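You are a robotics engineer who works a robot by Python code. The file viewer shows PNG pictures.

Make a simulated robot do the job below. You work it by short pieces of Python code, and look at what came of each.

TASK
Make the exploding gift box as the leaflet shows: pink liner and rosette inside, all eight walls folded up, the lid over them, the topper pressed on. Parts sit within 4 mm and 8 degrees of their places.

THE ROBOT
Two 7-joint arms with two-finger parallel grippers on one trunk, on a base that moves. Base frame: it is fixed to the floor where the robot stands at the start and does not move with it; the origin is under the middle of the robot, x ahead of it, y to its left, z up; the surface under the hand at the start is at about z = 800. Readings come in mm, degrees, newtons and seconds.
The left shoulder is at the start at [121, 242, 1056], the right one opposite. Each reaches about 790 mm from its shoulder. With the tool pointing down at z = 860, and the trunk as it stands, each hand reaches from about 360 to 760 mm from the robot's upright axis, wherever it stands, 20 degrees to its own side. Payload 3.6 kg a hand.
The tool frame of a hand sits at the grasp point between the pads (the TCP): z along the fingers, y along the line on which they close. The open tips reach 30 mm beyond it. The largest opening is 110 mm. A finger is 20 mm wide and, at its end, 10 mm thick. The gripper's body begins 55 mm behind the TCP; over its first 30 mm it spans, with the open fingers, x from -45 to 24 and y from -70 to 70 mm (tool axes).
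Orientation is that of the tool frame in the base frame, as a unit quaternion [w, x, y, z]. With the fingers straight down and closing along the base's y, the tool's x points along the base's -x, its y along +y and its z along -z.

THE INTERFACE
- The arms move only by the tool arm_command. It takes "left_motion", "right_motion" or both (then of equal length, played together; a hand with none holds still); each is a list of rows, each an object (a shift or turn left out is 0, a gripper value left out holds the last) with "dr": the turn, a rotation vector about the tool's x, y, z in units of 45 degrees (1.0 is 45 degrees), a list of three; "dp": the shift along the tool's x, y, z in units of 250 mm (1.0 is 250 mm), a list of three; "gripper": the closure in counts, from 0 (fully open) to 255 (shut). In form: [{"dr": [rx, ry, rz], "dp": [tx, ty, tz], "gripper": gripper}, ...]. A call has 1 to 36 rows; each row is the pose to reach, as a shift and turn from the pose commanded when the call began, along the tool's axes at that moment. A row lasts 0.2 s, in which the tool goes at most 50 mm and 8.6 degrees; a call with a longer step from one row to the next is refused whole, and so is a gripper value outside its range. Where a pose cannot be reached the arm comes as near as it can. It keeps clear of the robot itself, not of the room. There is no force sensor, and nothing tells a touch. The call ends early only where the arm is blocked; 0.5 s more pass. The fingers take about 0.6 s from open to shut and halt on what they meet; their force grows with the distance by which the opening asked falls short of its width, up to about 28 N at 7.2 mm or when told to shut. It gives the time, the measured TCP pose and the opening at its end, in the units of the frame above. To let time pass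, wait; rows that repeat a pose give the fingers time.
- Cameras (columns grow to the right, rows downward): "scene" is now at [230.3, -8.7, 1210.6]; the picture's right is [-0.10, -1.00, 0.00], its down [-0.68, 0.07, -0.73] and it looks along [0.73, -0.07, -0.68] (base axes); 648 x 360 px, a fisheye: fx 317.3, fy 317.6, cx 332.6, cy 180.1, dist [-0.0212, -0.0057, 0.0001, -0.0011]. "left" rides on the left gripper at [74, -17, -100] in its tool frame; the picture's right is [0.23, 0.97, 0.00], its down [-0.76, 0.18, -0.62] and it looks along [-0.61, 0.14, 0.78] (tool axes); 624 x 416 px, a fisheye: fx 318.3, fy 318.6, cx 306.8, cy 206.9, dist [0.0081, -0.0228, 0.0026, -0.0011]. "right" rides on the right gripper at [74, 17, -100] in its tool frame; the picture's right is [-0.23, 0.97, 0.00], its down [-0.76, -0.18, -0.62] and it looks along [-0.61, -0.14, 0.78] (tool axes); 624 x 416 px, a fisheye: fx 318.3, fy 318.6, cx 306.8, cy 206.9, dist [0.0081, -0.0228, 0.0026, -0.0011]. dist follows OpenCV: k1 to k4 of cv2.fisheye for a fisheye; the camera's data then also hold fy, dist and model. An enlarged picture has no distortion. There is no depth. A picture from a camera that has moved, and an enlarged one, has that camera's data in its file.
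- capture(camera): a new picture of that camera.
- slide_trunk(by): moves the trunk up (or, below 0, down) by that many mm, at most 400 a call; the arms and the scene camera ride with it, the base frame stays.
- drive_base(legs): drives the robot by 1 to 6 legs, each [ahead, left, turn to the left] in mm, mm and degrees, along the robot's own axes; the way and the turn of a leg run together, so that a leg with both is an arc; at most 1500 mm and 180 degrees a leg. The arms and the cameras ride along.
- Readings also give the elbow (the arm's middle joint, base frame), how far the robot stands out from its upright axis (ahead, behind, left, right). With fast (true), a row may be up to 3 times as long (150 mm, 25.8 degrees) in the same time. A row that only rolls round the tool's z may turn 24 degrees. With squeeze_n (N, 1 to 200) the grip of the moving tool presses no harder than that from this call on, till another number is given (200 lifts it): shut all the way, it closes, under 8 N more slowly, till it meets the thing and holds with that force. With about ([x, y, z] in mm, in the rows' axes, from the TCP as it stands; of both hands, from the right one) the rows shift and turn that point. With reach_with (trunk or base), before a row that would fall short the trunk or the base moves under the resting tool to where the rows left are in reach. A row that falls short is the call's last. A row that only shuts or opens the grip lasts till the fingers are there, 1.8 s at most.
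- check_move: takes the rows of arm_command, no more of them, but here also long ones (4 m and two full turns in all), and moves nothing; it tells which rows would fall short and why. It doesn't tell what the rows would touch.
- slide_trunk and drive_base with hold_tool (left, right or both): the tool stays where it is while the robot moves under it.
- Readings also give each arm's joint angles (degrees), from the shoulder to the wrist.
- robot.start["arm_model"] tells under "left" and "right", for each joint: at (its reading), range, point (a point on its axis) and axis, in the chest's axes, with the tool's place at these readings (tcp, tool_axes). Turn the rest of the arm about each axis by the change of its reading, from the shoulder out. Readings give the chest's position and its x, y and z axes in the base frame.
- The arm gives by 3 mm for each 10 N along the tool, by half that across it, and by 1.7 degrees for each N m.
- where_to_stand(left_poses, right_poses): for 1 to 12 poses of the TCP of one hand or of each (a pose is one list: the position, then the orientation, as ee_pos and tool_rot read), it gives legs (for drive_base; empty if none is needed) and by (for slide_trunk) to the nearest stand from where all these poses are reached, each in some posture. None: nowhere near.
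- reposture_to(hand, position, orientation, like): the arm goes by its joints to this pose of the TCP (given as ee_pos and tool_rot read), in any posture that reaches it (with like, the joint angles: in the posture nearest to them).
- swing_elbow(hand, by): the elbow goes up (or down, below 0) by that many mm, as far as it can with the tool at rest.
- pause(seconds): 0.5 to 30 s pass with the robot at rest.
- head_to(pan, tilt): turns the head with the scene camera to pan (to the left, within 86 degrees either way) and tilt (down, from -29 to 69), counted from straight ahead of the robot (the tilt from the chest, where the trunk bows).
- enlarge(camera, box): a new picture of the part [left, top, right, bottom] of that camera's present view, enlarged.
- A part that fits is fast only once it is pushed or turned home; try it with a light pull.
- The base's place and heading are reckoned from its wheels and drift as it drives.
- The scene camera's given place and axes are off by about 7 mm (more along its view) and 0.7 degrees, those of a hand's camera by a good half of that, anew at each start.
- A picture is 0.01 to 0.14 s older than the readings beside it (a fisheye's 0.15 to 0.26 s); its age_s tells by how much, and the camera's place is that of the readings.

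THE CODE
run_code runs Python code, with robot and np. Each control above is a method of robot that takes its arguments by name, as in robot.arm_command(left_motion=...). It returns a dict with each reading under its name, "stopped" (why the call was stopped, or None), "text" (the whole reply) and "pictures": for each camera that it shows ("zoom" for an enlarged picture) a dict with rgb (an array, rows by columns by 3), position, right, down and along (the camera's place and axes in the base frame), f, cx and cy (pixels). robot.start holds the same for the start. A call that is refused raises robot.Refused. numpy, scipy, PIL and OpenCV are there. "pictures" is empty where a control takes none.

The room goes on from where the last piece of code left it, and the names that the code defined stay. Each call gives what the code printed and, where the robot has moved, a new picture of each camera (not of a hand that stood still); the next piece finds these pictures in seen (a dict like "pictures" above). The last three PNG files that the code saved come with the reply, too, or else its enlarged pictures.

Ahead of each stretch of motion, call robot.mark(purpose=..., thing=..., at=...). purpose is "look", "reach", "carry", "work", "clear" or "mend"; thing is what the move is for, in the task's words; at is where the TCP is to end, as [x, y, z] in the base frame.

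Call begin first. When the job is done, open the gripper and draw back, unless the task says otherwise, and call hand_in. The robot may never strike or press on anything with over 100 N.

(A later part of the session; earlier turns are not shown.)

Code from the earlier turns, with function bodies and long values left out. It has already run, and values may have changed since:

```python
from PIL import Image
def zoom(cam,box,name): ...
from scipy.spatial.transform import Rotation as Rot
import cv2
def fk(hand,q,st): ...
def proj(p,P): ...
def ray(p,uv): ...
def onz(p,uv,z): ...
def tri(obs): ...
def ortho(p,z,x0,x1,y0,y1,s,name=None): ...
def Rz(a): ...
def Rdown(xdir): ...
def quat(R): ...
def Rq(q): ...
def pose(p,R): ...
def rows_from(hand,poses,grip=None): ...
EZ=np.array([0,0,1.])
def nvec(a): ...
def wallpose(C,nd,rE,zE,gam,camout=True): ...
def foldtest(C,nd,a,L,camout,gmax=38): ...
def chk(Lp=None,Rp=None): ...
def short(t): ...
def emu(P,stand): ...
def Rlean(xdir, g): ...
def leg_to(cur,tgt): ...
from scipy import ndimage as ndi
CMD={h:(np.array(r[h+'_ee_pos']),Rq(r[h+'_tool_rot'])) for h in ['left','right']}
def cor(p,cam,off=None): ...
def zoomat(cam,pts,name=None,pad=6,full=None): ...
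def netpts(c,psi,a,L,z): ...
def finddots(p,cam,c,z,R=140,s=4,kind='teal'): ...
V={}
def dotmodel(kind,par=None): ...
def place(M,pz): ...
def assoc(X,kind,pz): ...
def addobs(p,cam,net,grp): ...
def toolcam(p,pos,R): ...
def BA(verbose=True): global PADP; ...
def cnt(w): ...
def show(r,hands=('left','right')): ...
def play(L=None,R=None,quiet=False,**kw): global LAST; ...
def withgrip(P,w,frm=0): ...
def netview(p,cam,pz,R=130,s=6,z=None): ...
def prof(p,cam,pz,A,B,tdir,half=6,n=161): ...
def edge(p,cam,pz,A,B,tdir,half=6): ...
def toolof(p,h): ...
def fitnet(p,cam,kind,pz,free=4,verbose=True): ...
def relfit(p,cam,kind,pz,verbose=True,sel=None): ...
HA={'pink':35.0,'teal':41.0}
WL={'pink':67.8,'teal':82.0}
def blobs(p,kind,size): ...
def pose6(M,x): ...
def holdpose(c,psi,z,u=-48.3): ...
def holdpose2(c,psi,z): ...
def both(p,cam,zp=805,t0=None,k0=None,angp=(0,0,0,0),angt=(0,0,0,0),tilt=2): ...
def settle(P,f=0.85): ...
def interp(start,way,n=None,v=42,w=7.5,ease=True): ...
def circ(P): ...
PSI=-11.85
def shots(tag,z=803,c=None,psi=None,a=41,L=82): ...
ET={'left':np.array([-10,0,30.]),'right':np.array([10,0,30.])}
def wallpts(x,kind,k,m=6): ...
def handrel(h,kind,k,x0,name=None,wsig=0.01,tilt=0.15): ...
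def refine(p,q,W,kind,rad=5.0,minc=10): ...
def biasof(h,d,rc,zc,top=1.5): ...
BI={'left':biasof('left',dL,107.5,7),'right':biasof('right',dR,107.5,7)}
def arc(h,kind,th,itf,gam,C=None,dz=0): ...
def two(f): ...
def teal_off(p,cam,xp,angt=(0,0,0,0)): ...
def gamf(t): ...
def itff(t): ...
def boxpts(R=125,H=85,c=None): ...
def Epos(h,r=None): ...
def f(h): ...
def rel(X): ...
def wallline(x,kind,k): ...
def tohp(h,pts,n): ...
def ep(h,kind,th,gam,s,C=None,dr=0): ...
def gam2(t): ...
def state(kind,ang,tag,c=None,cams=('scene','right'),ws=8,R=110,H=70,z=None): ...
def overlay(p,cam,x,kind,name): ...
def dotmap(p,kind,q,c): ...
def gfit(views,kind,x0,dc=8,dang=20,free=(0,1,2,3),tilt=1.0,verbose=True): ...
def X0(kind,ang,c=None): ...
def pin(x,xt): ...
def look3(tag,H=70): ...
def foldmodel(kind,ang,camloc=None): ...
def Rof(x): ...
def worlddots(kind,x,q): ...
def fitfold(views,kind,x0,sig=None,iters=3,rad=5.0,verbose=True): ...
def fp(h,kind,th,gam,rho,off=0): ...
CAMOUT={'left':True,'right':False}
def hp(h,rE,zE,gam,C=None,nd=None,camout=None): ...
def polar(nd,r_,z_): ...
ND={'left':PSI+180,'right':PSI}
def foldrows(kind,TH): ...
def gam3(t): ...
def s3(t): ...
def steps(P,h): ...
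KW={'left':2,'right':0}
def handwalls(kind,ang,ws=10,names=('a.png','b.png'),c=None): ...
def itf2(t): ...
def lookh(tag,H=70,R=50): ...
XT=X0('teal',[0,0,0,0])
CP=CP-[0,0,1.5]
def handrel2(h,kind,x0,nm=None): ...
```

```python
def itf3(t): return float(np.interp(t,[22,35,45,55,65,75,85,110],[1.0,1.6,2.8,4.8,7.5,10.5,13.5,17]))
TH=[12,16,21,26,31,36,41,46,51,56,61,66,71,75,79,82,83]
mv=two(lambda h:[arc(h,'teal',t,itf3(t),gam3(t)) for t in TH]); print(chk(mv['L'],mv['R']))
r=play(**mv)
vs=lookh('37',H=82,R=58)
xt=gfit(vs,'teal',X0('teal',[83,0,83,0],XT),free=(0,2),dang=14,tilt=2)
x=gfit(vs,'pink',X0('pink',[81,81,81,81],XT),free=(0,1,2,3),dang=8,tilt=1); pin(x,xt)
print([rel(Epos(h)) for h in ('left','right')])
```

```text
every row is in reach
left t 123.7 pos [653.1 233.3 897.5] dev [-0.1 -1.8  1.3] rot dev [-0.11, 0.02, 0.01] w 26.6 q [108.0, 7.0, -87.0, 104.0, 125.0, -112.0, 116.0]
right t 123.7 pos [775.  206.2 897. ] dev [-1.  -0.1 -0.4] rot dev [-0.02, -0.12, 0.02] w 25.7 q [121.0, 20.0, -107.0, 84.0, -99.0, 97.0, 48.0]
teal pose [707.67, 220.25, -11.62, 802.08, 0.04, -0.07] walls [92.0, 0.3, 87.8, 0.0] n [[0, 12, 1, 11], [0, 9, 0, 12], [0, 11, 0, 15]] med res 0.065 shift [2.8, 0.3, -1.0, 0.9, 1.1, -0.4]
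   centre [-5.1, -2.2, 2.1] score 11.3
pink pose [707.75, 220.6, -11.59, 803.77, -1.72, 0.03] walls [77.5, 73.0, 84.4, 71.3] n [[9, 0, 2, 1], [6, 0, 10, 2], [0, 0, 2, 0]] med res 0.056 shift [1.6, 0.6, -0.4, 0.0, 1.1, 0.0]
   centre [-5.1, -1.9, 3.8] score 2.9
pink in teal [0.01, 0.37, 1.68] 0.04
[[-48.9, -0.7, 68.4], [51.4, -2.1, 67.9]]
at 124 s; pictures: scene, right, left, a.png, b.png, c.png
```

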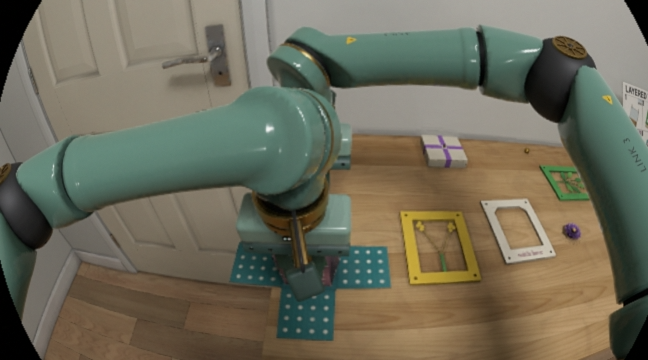

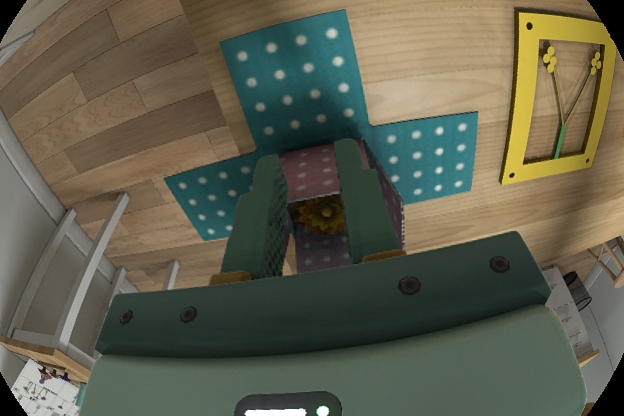

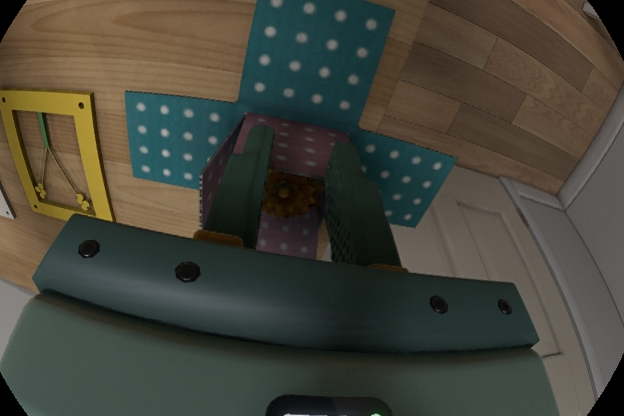

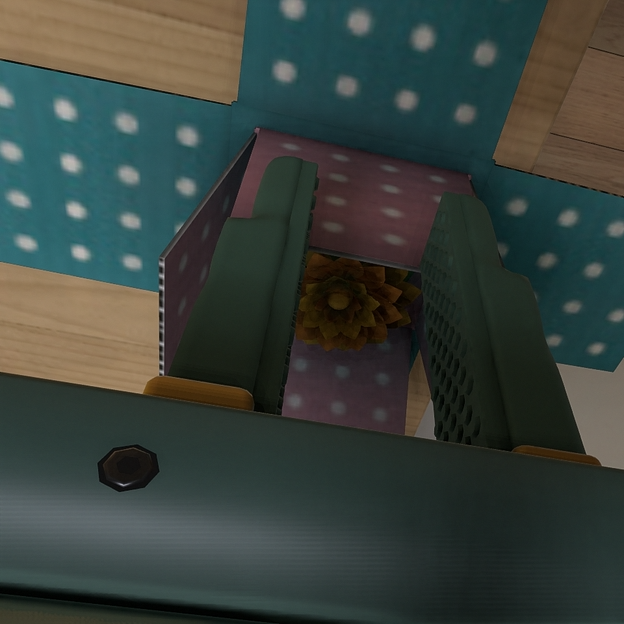

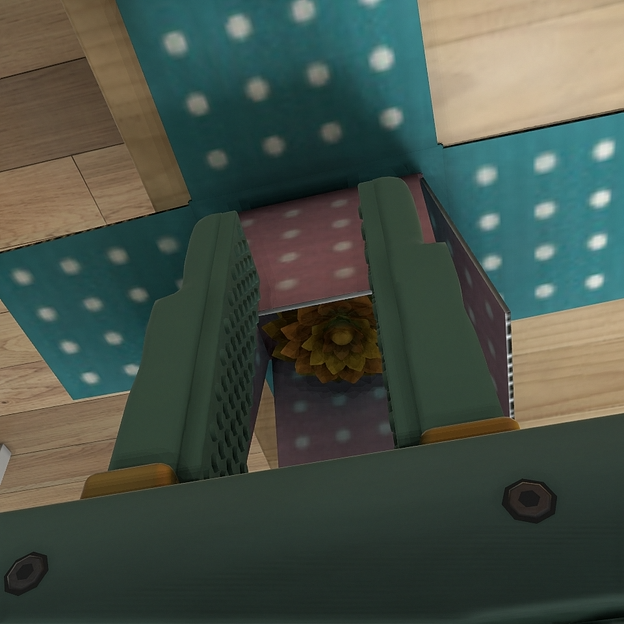

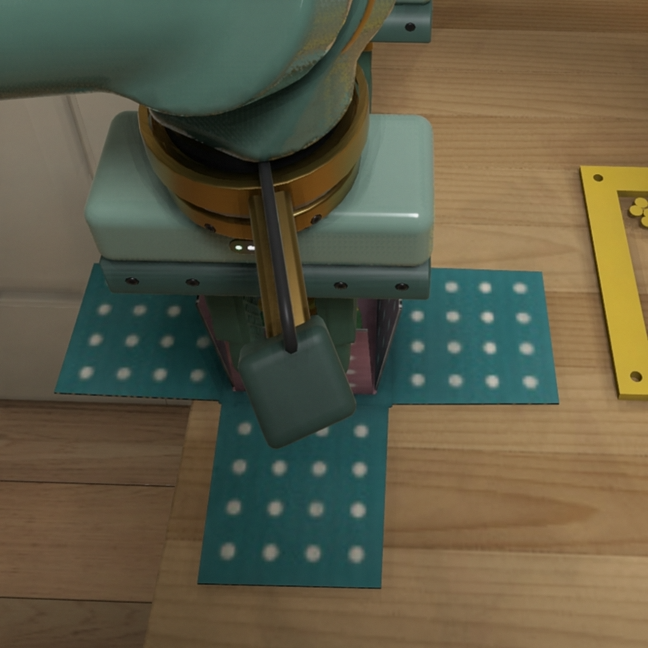

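```python
vs=[(zoomat(c,boxpts(125,0),None),c) for c in ('right','left','scene')]
xt=fitfold(vs,'teal',np.r_[708.5,220.5,-11.6,801.5,0,0,0,0,0,0],sig=[3,3,2,1,.1,.1,2,.1,2,.1],iters=4); print(rel(xt[[0,1,3]]))
ims=[]
for p,c in vs:
    xx=fitfold([(p,c)],'teal',xt,sig=[3,3,2,2,.1,.1,.01,.01,.01,.01],iters=3)
    ims.append(netview(p,c,xx[:4],R=150,s=2,z=xx[3]-1.5))
    for u in (-135,-100,-70,70,100,135):
        s,col=prof(p,c,np.r_[xx[:3],xx[3]-1.5],[u,44,0],[u,68,0],[1,0,0],half=6,n=121)
        g=abs(np.gradient(ndi.gaussian_filter1d(col.sum(1),1.5))); j=np.argmax(g[3:-3])+3; print('  ',c,u,round(44+s[j],1),round(g[j],1),end='')
    print()
Image.fromarray(np.hstack(ims)).save('a.png')
```

```text
teal pose [707.76, 220.3, -11.61, 801.95, 0.02, -0.08] walls [-0.4, 0.4, -0.0, 0.1] n [[16, 12, 0, 15], [0, 13, 16, 14], [0, 11, 15, 15]] med res 0.082 shift [2.6, 0.1, -1.1, 1.4, 1.0, -0.9]
[-5.0, -2.2, 1.9]
teal pose [707.77, 220.32, -11.64, 801.97, 0.07, -0.1] walls [-0.4, 0.4, -0.0, 0.1] n [[16, 12, 0, 15]] med res 0.065 shift []
   right -135 67.0 0.4   right -100 56.2 18.5   right -70 65.2 7.1   right 70 54.4 5.8   right 100 54.0 6.5   right 135 53.8 5.8
teal pose [710.47, 220.34, -11.6, 800.92, -0.25, 0.08] walls [-0.4, 0.4, -0.0, 0.1] n [[0, 13, 16, 14]] med res 0.076 shift []
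   left -135 56.4 7.0   left -100 56.2 6.3   left -70 55.8 11.2   left 70 54.4 6.8   left 100 62.0 13.6   left 135 46.4 0.6
teal pose [709.04, 221.36, -11.53, 801.17, 0.07, 0.02] walls [-0.4, 0.4, -0.0, 0.1] n [[0, 11, 15, 15]] med res 0.061 shift []
   scene -135 56.2 4.6   scene -100 56.4 3.3   scene -70 55.0 2.5   scene 70 67.2 3.1   scene 100 44.6 1.1   scene 135 59.8 1.9
at 124 s; pictures: a.png
```

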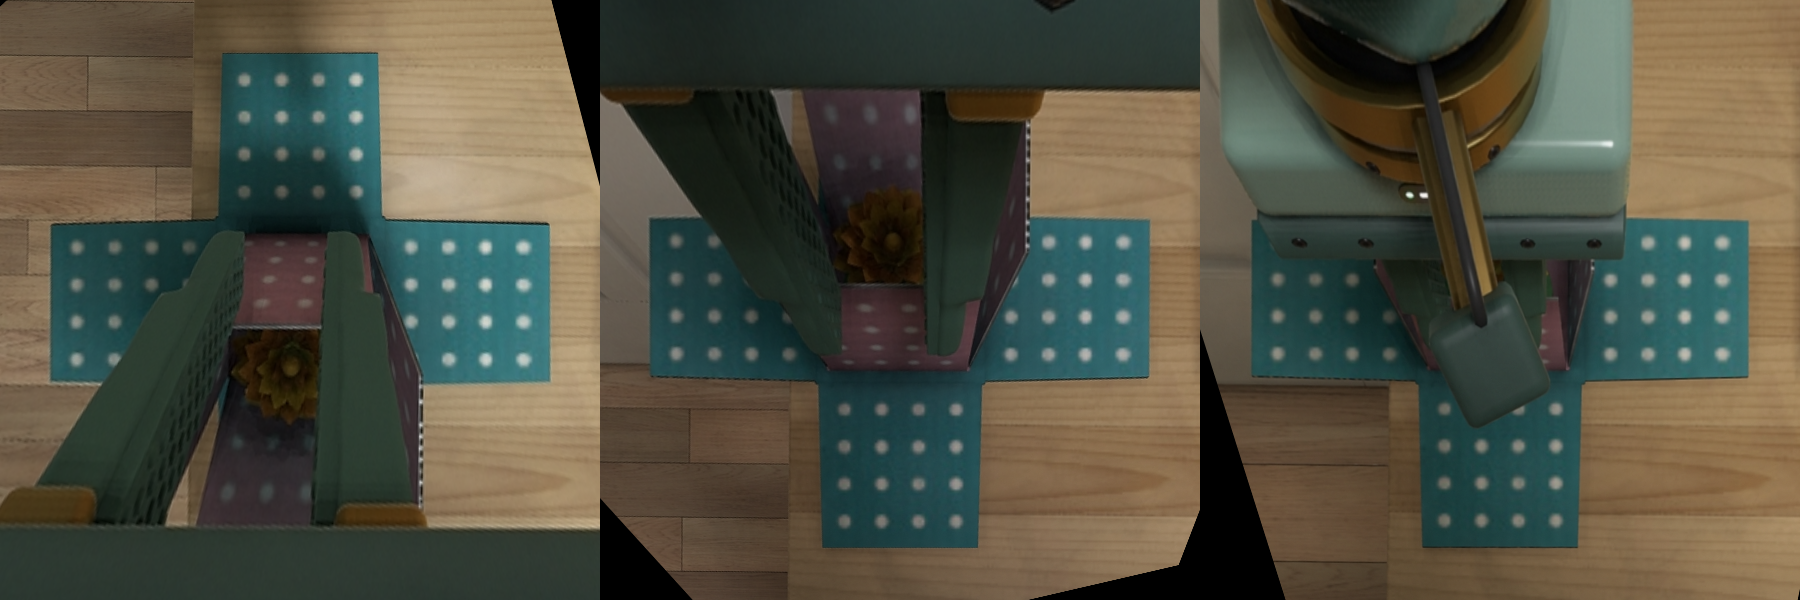

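```python
print(ET,KW,CP,PSI,HA,WL,XT,BI,ND,CAMOUT)
for c in ['scene','left','right']:
    r=robot.capture(camera=c)
    Image.fromarray(r['pictures'][c]['rgb']).save(f'/tmp/{c}.png')
print(r['text'])
```

```text
{'left': array([-10.,   0.,  30.]), 'right': array([-10.,   0.,  30.])} {'left': 2, 'right': 0} [713.1 221.4 800. ] -11.85 {'pink': 35.0, 'teal': 41.0} {'pink': 67.8, 'teal': 82.4} [714.6 219.6 -11.8 801.5   0.    0.    0.    0.    0.    0. ] {'left': array([-1.3, -0.8,  1.9]), 'right': array([-1.7,  2.2,  0.7])} {'left': 168.15, 'right': -11.85} {'left': True, 'right': True}
taken
at 124 s; pictures: scene.png, left.png, right.png
```

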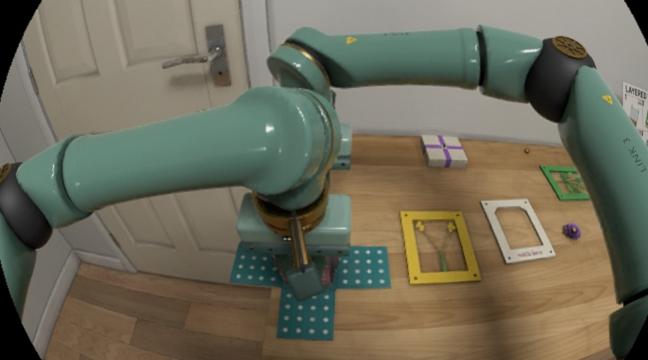

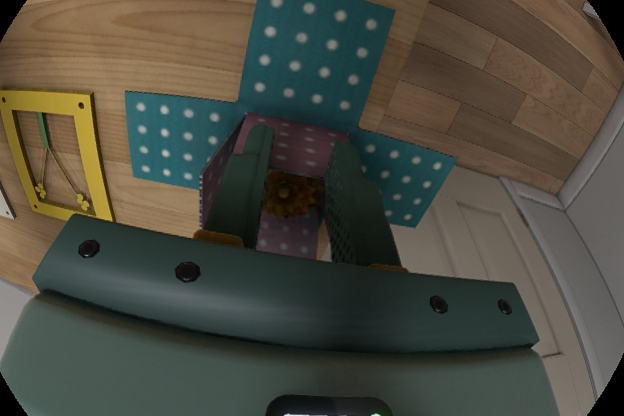

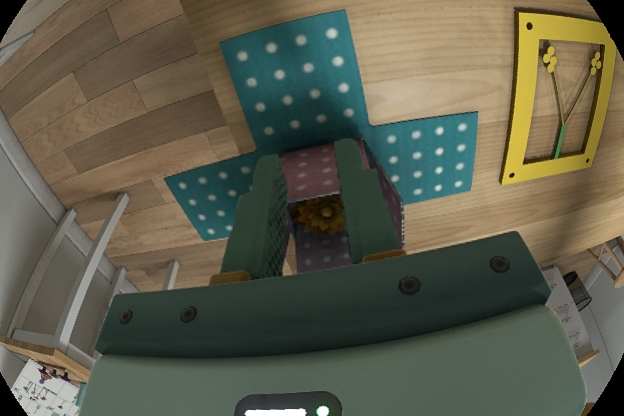

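```python
CT=np.array([708.9,220.6,800.]); PT=-11.6
def tp(h,r,v,z,gam,tau=0,vref=0,C=None,psi=None):
    C=CT if C is None else C; psi=PT if psi is None else psi
    nd=psi+(180 if h=='left' else 0); vh=nvec(psi+90)
    p,R=wallpose(C+vh*v,nd,r,z,gam,True)
    if tau:
        o=C+vh*(v+vref)+nvec(nd)*r+EZ*z; Q=Rot.from_rotvec(np.radians(tau)*nvec(psi)).as_matrix()
        p=o+Q@(p-o); R=Q@R
    return (p-BI[h],R)
def push(h):
    A=interp(CMD[h],[tp(h,72,0,62,2),tp(h,98,0,14,0,1,-46)],n=5,ease=False)
    A=withgrip(A,92,1)
    B=[tp(h,98,0,5,0,1,-46),tp(h,98,1,1,0,1,-46),tp(h,98,3,-1,0,1,-46)]
    B+=[tp(h,98,v,-1,0,1,-46) for v in (6,10,16,23,29,33.5,36,36.5)]
    return A+B
print(chk(push('left'),push('right')))
print({h:(Epos(h)-(CMD[h][0]+CMD[h][1]@ET[h])).round(1) for h in CMD})
```

```text
every row is in reach
{'left': array([-0.1, -1.8,  1.3]), 'right': array([-1. , -0.1, -0.4])}
at 124 s; pictures: scene
```

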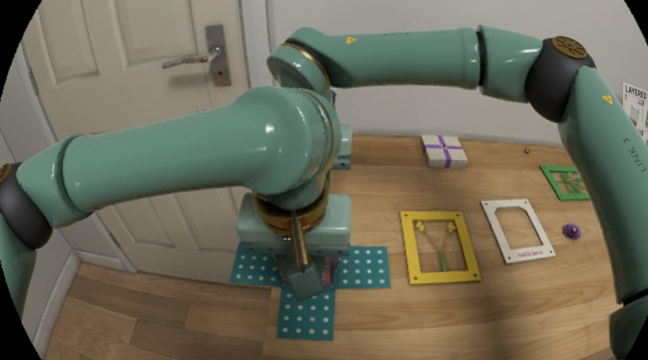

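```python
def push2(h):
    P=push(h)
    P+=[tp(h,98,36.5,-1,0,1,-46),tp(h,100,34,5,0,1,-46)]
    A=interp(P[-1],[tp(h,114,48,12,8),tp(h,131,29+42,14,20)],n=6)
    return P+withgrip(A,4,1)
print(chk(push2('left'),push2('right')))
robot.mark(purpose='work',thing='teal net (slide it to the table edge so the wall ends can be caught)',at=push2('right')[-1][0].tolist())
r=play(**two(push2))
CT=CT+nvec(PT+90)*29
vs=[]
V['l_a']=zoomat('left',boxpts(70,10,CT-nvec(PT)*90),'a.png');V['r_a']=zoomat('right',boxpts(70,10,CT+nvec(PT)*90),'b.png');V['s_a']=zoomat('scene',boxpts(130,70,CT),'c.png')
```

```text
right hand would fall short: row 22, 23, 24 (row 22: the arm is stretched; short by 10.0 mm and 4.0 degrees; the last pose is in reach with the trunk moved by -100.0 mm; with reach_with the robot looks for a place from which the rows are in reach)
right hand out of reach, approached as far as the arm can: row 22 (row 22: the arm is stretched; short by 10.0 mm and 4.0 degrees)
left t 128.6 pos [579.3 313.3 838. ] dev [ 2.4 -8.   1.2] rot dev [0.38, 2.27, 0.2] w 2.9 q [101.0, 22.0, -95.0, 137.0, 100.0, -111.0, 135.0]
right t 128.6 pos [857.5 247.8 839.9] dev [-15.   -9.8   1.9] rot dev [-1.23, -6.03, 0.16] w 4.2 q [106.0, -12.0, -115.0, 14.0, -95.0, 115.0, 2.0]
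at 129 s; pictures: scene, right, left, a.png, b.png, c.png
```

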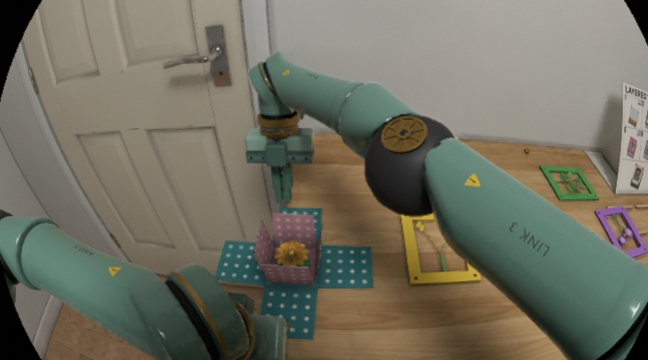

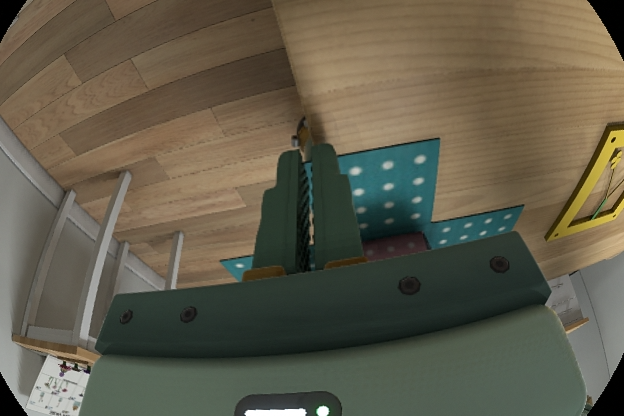

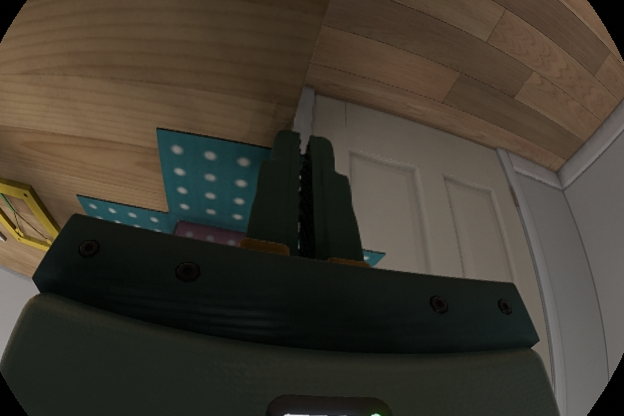

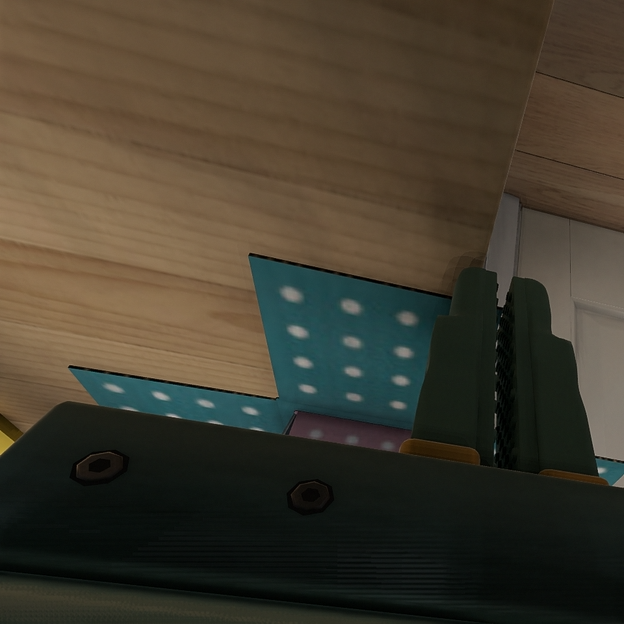

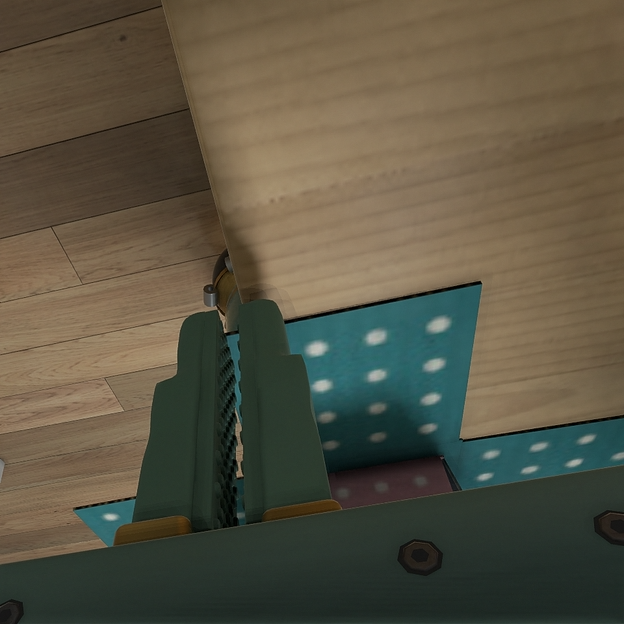

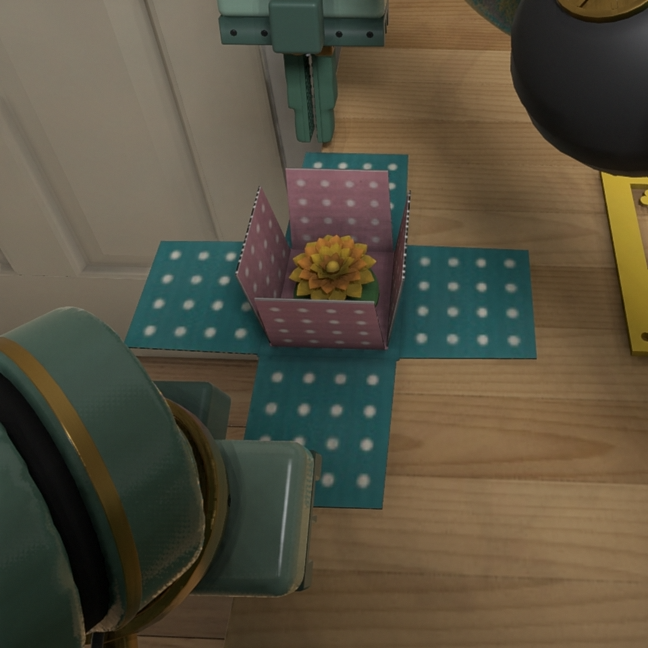

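```python
CTn=CT.copy()
CT0=CT-nvec(PT+90)*29
_CT=CT; CT=CT0; PL=push2('left'); PR=push2('right'); CT=_CT
print(len(PL))
for h,P in (('left',PL),('right',PR)):
    p=np.array(r[h+'_ee_pos']);R=Rq(r[h+'_tool_rot'])
    for i in (20,21,22,23): print(h,i+1,(p-P[i][0]).round(1),np.degrees(Rot.from_matrix(R@P[i][1].T).as_rotvec()).round(2))
print(r['text'])
x0=np.r_[CT[0],CT[1],PT,801.5,0,0,0,0,0,0]
sg=[6,6,3,.3,.1,.1,.01,.01,.01,.01]
for vw in ([(V['s_a'],'scene')],[(V['l_a'],'left')],[(V['r_a'],'right')]):
    x=fitfold(vw,'teal',x0,sig=sg,rad=5.5,iters=4); print((Rz(-PT)@(x[[0,1,3]]-CT)).round(1),x[2])
def pq(P):
    q=Rot.from_matrix(P[1]).as_quat(); return list(P[0])+[q[3],q[0],q[1],q[2]]
Ls=[tp('left',131,42,10,22),tp('left',128,42,-8,22),tp('left',75,42,55,0),tp('left',18,0,62,26)]
Rs=[tp('right',135,42,10,22),tp('right',132,42,-8,22),tp('right',75,42,55,0),tp('right',18,0,62,26)]
print(robot.where_to_stand(left_poses=[pq(p) for p in Ls],right_poses=[pq(p) for p in Rs])['text'])
```

```text
24
left 21 [-7.2  7.   0.3] [-0.9 -4.2  0.2]
left 22 [-1.1 -2.5  0.9] [-0.1 -0.1  0.2]
left 23 [ 2.  -7.3  1.1] [0.3 2.  0.2]
left 24 [ 2.4 -8.   1.2] [0.4 2.3 0.2]
right 21 [-0.2  0.1  1. ] [0.1 0.5 0.2]
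right 22 [-9.6 -6.2  1.6] [-0.8 -3.6  0.2]
right 23 [-14.3  -9.4   1.8] [-1.2 -5.7  0.2]
right 24 [-15.   -9.8   1.9] [-1.2 -6.   0.2]
time: 128.6
left_ee_pos: [579.3, 313.3, 838.0]
left_tool_rot: [0.153, 0.098, 0.983, -0.016]
left_width: 2.9
left_joint angles: [101.4, 22.1, -95.4, 137.0, 100.4, -111.0, 135.1]
left_elbow: [596.8, 605.4, 1036.3]
right_ee_pos: [857.5, 247.8, 839.9]
right_tool_rot: [-0.012, 0.988, -0.099, -0.12]
right_width: 4.2
right_joint angles: [105.7, -11.5, -114.9, 14.5, -95.2, 115.4, 2.5]
right_elbow: [638.7, 122.8, 1042.4]
right hand out of reach, approached as far as the arm can: row 22 (row 22: the arm is stretched; short by 10.0 mm and 4.0 degrees)
left joints allow a turn about the tool's z of: [320.0, -40.0]
right joints allow a turn about the tool's z of: [170.0, -170.0]
trunk travel left (down, up): [-178.0, 585.0]
robot x, y, heading: [210.4, 241.1, 4.7]
stands out: [765.0, 307.0, 397.0, 305.0]
chest position: [308.8, 247.4, 1065.2]
chest axes: [[0.9572, 0.08, -0.2781], [-0.0832, 0.9965, 0.0004], [0.2772, 0.0228, 0.9606]]
head pan, tilt: [-15.0, 41.9]
teal pose [714.96, 246.63, -11.94, 801.31, 0.01, 0.14] walls [-0.0, 0.0, -0.0, 0.0] n [[1, 13, 12, 16]] med res 0.072 shift []
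[ 0.7 -2.3  1.3] -11.938819083548658
teal pose [711.54, 248.15, -12.02, 803.53, -0.1, 0.16] walls [-0.0, 0.0, -0.0, 0.0] n [[0, 2, 12, 8]] med res 0.078 shift []
[-3.  -1.5  3.5] -12.022068024594335
teal pose [714.89, 246.74, -12.04, 801.81, -0.02, -0.01] walls [0.0, 0.0, 0.0, 0.0] n [[11, 2, 0, 6]] med res 0.059 shift []
[ 0.6 -2.2  1.8] -12.038614002212757
legs: [[0.0, -75.0, 0.0], [0.0, 0.0, 15.0]]
by: -100.0
at 129 s; pictures: scene
```

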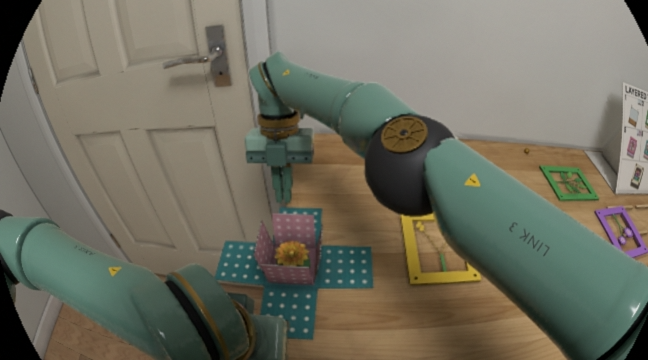

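```python
CT=np.array([715.0,246.7,800.]); PT=-11.95
CMD['left']=(PL[21][0].copy(),PL[21][1])
pR=np.array(r['right_ee_pos']); CMD['right']=(pR-np.array([-0.3,0.1,0.8]),Rq(r['right_tool_rot']))
for h in CMD: print(h,'E rel',(Rz(-PT)@(Epos(h)-CT)).round(1))
for g in (6,8,10,12,14,18,22):
    Rs=[tp('right',130,44,8,g),tp('right',128,44,-8,g)]
    Ls=[tp('left',130,44,8,g),tp('left',128,44,-8,g)]
    print(g,'R:',chk(None,Rs)[:230]); print('   L:',chk(Ls,None)[:230])
    print('   ',robot.where_to_stand(left_poses=[pq(p) for p in Ls+[tp('left',18,0,62,26)]],right_poses=[pq(p) for p in Rs+[tp('right',18,0,62,26)]])['text'].replace('\n',' '))
am=robot.start['arm_model']
for h in am:
    print(h); 
    for k,v in am[h].items(): print(' ',k,v)
```

```text
left E rel [-127.9   37.2   12.5]
right E rel [122.3  30.4  13.2]
6 R: every row is in reach
   L: every row is in reach
    legs: [[0.0, -75.0, 0.0], [0.0, 0.0, 15.0]] by: -100.0
8 R: every row is in reach
   L: every row is in reach
    legs: [[0.0, -75.0, 0.0], [0.0, 0.0, 15.0]] by: -100.0
10 R: every row is in reach
   L: every row is in reach
    legs: [[0.0, -75.0, 0.0], [0.0, 0.0, 15.0]] by: -100.0
12 R: right hand would fall short: row 1, 2 (row 1: the arm is stretched; short by 13.0 mm and 2.0 degrees; the last pose is in reach with the trunk moved by -150.0 mm; with reach_with the robot looks for a place from which the rows are
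   L: every row is in reach
    legs: [[75.0, -150.0, 0.0], [0.0, 0.0, 60.0]] by: 100.0
14 R: right hand would fall short: row 1, 2 (row 1: the arm is stretched; short by 15.0 mm and 1.0 degrees; the last pose is in reach with the trunk moved by -150.0 mm; with reach_with the robot looks for a place from which the rows are
   L: every row is in reach
    legs: [[75.0, -150.0, 0.0], [0.0, 0.0, 60.0]] by: 100.0
18 R: right hand would fall short: row 1, 2 (row 1: the arm is stretched; short by 17.0 mm and 4.0 degrees; the last pose is in reach with the trunk moved by -100.0 mm; with reach_with the robot looks for a place from which the rows are
   L: every row is in reach
    legs: [[75.0, -150.0, 0.0], [0.0, 0.0, 60.0]] by: 100.0
22 R: right hand would fall short: row 1, 2 (row 1: the arm is stretched; short by 19.0 mm and 8.0 degrees; the last pose is in reach with the trunk moved by -100.0 mm; with reach_with the robot looks for a place from which the rows are
   L: every row is in reach
    legs: [[75.0, -150.0, 0.0], [0.0, 0.0, 60.0]] by: 100.0
left
  at [140.29, 36.98, -98.31, 92.69, 162.14, -126.07, 100.99]
  range [[-66.0, 170.0], [-23.0, 147.0], [-147.0, 147.0], [2.0, 144.0], [-164.0, 164.0], [-164.0, 164.0], [-172.0, 172.0]]
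  point [[19.2, 173.7, 0.1], [19.2, 241.7, 0.1], [67.0, 298.0, 57.7], [192.6, 406.3, 202.7], [251.2, 347.4, 252.1], [342.6, 187.2, 318.0], [358.1, 187.2, 265.3]]
  axis [[0.0, -1.0, 0.0], [-0.7698, 0.0, 0.6383], [-0.51, -0.6015, -0.615], [0.7062, 0.1154, -0.6985], [-0.4667, 0.8179, -0.3366], [-0.9569, 0.1642, 0.2396], [-0.2825, -0.0002, 0.9593]]
  slides [False, False, False, False, False, False, False]
  tcp [396.3, 187.3, 135.8]
  tool_axes [[-0.9593, -0.0009, -0.2825], [-0.0009, 1.0, 0.0], [0.2825, 0.0002, -0.9593]]
right
  at [150.97, 36.81, -97.98, 97.25, -99.79, 131.26, -165.1]
  range [[-66.0, 170.0], [-23.0, 147.0], [-147.0, 147.0], [2.0, 144.0], [-164.0, 164.0], [-164.0, 164.0], [-172.0, 172.0]]
  point [[19.2, -173.7, 0.1], [19.2, -241.7, 0.1], [55.5, -297.8, 65.7], [152.2, -405.6, 231.8], [197.8, -340.5, 286.8], [267.7, -171.7, 357.3], [283.2, -171.7, 304.5]]
  axis [[0.0, -1.0, 0.0], [0.8747, 0.0, -0.4847], [0.388, -0.5992, 0.7003], [-0.8259, 0.1112, 0.5527], [0.3568, 0.8621, 0.3597], [-0.0725, 0.8367, -0.5429], [0.2826, -0.0001, -0.9592]]
  slides [False, False, False, False, False, False, False]
  tcp [321.4, -171.7, 175.0]
  tool_axes [[-0.9592, -0.0004, -0.2826], [-0.0003, 1.0, -0.0002], [0.2826, -0.0001, -0.9592]]
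at 129 s; pictures: scene
```

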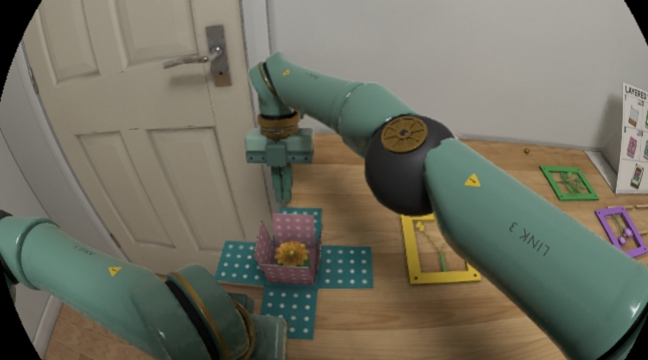

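```python
def edge_meas(h,x0,name,k,W):
    sgn=-1 if h=='left' else 1
    c=np.array([x0[0],x0[1],800.])
    pts=np.array([c+nvec(x0[2])*sgn*u+nvec(x0[2]+90)*v+EZ*z for u in (70,175) for v in (-45,65) for z in (0,)])
    p=zoomat(h,pts)
    sg=[6,6,3,6,.15,.15,.01,.01,.01,.01]
    x=fitfold([(p,h)],'teal',x0,sig=sg,rad=5.5,iters=4)
    pt,Rt=toolof(p,h); q=cor(p,h); Rn=Rz(x[2]); o=x[[0,1,3]]
    E=pt+Rt@ET[h]; print(h,'E rel card top',(Rn.T@(E-o)).round(2),' reading rel CT',(Rz(-PT)@(Epos(h)-CT)).round(2))
    im=p['rgb'].copy()
    def dr(P,col):
        uv=proj(q,P)
        for a in uv: cv2.circle(im,(int(round(a[0])),int(round(a[1]))),1,col,-1)
    for v,col in ((28.3,(255,0,0)),):
        dr(np.array([o+Rn@np.array([sgn*u,v,-1.5]) for u in np.arange(126,200,6)]),col)
    dr(np.array([o+Rn@np.array([sgn*123.4,v,0]) for v in np.linspace(-38.3,38.3,12)]),(255,255,0))
    dr(np.array([pt+Rt@np.array([xx,s*(W/2+yy),30]) for xx in (-10,10) for s in (-1,1) for yy in (0,10)]),(255,0,255))
    Image.fromarray(im).resize((im.shape[1]*3//2,im.shape[0]*3//2),Image.LANCZOS).save(name)
    return p,x
x0=np.r_[CT[0],CT[1],PT,801.5,0,0,0,0,0,0]
pl,xl=edge_meas('left',x0,'a.png',2,3.5); pr,xr=edge_meas('right',x0,'b.png',0,4)
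```

```text
teal pose [711.45, 248.19, -12.02, 803.52, -0.04, 0.18] walls [-0.0, 0.0, -0.0, -0.0] n [[0, 2, 12, 5]] med res 0.062 shift []
left E rel card top [-123.5   35.1    9.6]  reading rel CT [-127.9   37.2   12.5]
teal pose [714.76, 246.63, -11.95, 801.77, -0.01, -0.06] walls [0.0, 0.0, 0.0, 0.0] n [[11, 1, 0, 4]] med res 0.048 shift []
right E rel card top [122.8  31.3  12.2]  reading rel CT [122.3  30.4  13.2]
at 129 s; pictures: a.png, b.png
```

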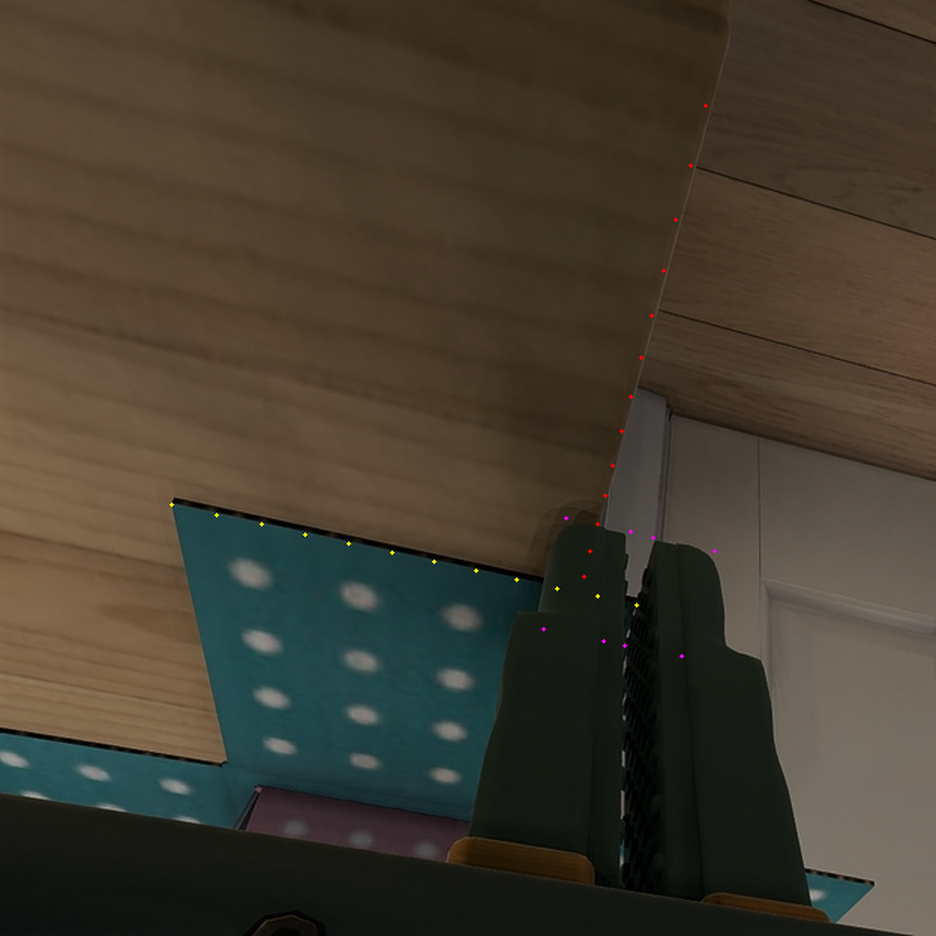

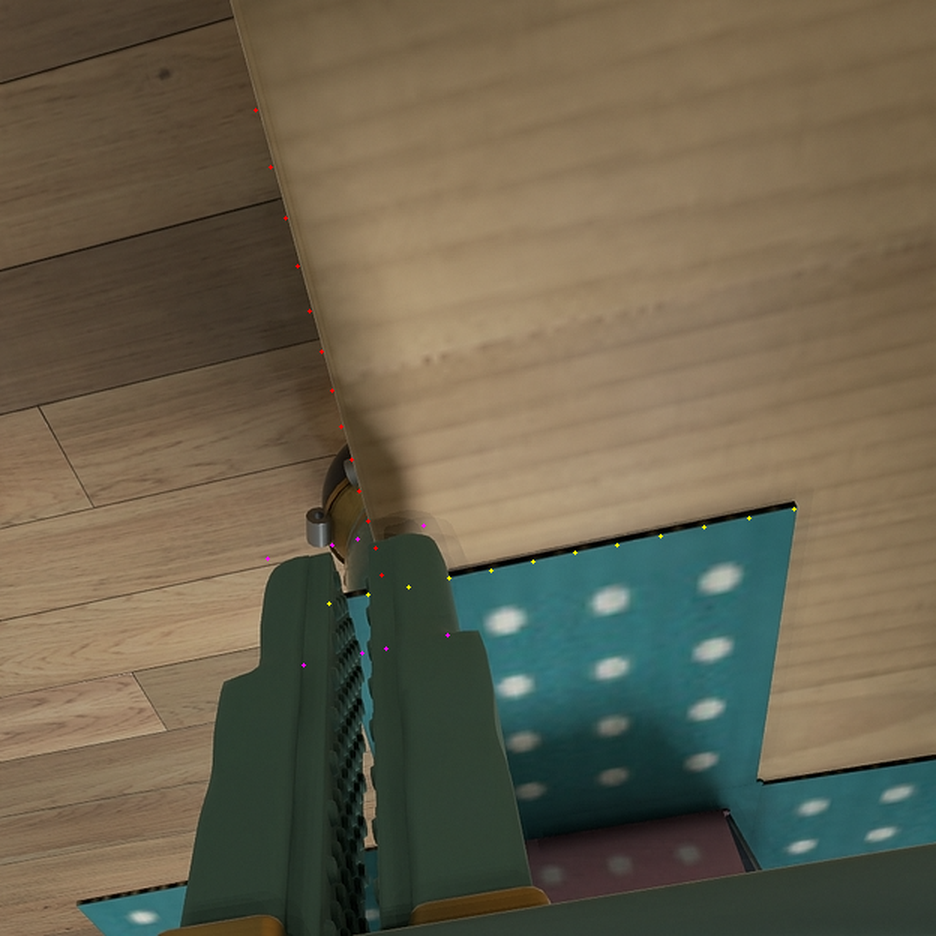

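```python
def outline(x,z):
    P=[]
    for k in range(4):
        n=nvec(90*k);t=nvec(90*k+90)
        P+=[n*41-t*39.5,n*123.4-t*38.3,n*123.4+t*38.3,n*41+t*39.5]
    return pose6(np.array(P)+[0,0,z],x)
def cornerpics(h,x,idx,name):
    full=robot.capture(camera=h)['pictures'][h]; ims=[]; out={}
    for i in idx:
        P=outline(x,0)[i]; uv=proj(cor(full,h),P)[0]
        b=[int(uv[0]-12),int(uv[1]-12),int(uv[0]+12),int(uv[1]+12)]
        p=robot.enlarge(camera=h,box=b)['pictures']['zoom']; q=cor(p,h); im=p['rgb'].copy()
        im=np.clip(im.astype(float)*1.8,0,255).astype(np.uint8)
        for z,col in ((0,(255,255,0)),(-1.5,(255,0,0))):
            a=proj(q,outline(x,z)[i])[0]; cv2.circle(im,(int(a[0]),int(a[1])),4,col,-1)
        print(h,i,'px per mm',round(q['f']/np.linalg.norm(P-q['position'])*400/im.shape[0],1))
        ims.append(cv2.resize(im,(400,400),interpolation=cv2.INTER_AREA)); out[i]=p
    Image.fromarray(np.hstack(ims)).save(name); return out
ol=cornerpics('left',xl,[10,11,13,6],'a.png'); orr=cornerpics('right',xr,[1,0,14,5],'b.png')
```

```text
left 10 px per mm 8.9
left 11 px per mm 6.4
left 13 px per mm 5.6
left 6 px per mm 6.0
right 1 px per mm 8.5
right 0 px per mm 6.3
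right 14 px per mm 5.5
right 5 px per mm 5.8
at 129 s; pictures: a.png, b.png
```

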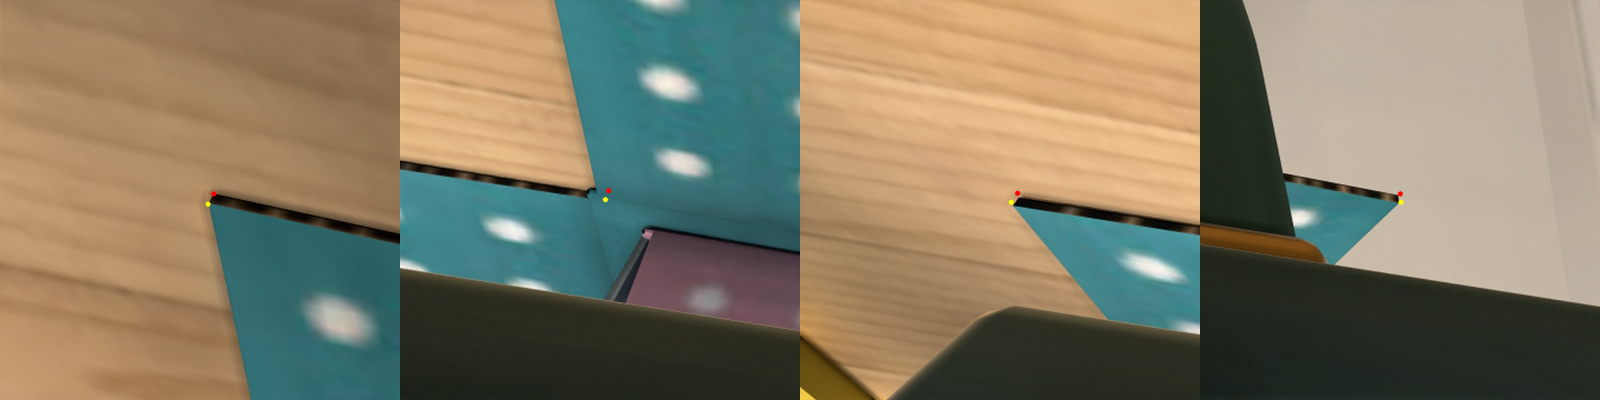

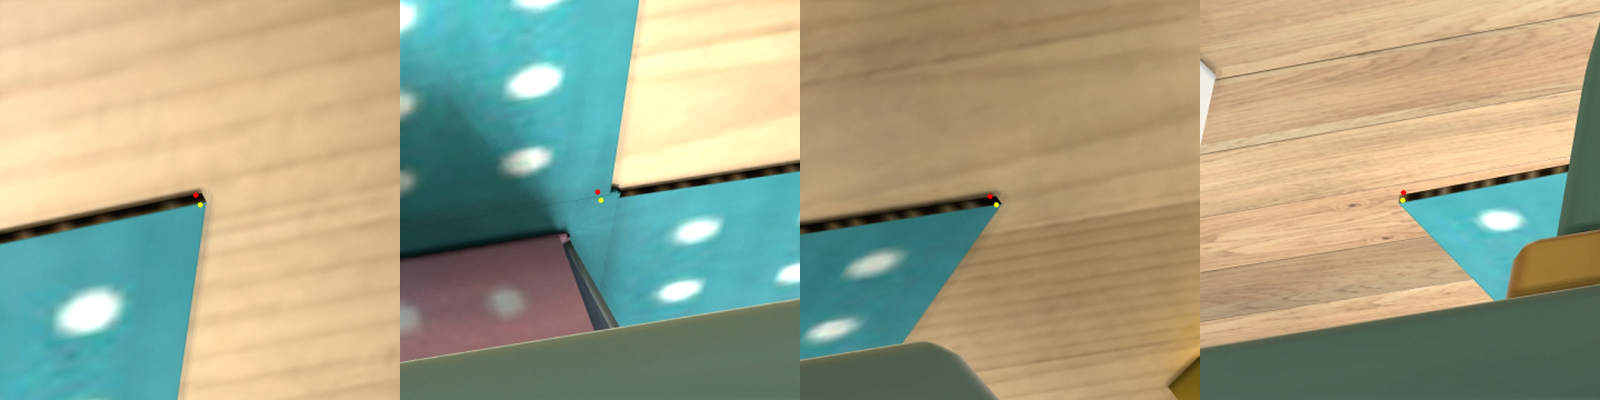

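```python
r=robot.pause(seconds=0.6); LAST=r
show(r)
pl,xl=edge_meas('left',x0,'a.png',2,3.5); pr,xr=edge_meas('right',x0,'b.png',0,4)
```

```text
left t 129.2 pos [581.9 314.4 838.3] dev [ 1.5 -1.4  1.2] rot dev [-0.05, 0.12, -0.03] w 2.9 q [101.0, 22.0, -95.0, 137.0, 100.0, -111.0, 135.0]
right t 129.2 pos [857.7 248.2 840. ] dev [-0.1  0.5  0.9] rot dev [-0.03, -0.11, -0.11] w 4.2 q [106.0, -11.0, -115.0, 15.0, -95.0, 115.0, 3.0]
teal pose [714.49, 248.2, -12.05, 802.22, 0.18, 0.07] walls [0.0, 0.0, 0.0, -0.0] n [[0, 2, 12, 6]] med res 0.05 shift []
left E rel card top [-125.1   36.3   11.1]  reading rel CT [-125.7   38.8   12.7]
teal pose [714.71, 247.54, -12.07, 801.5, 0.03, -0.22] walls [0.0, 0.0, 0.0, 0.0] n [[11, 2, 0, 4]] med res 0.06 shift []
right E rel card top [124.   30.3  11.7]  reading rel CT [122.5  30.9  13.2]
at 129 s; pictures: scene, a.png, b.png
```

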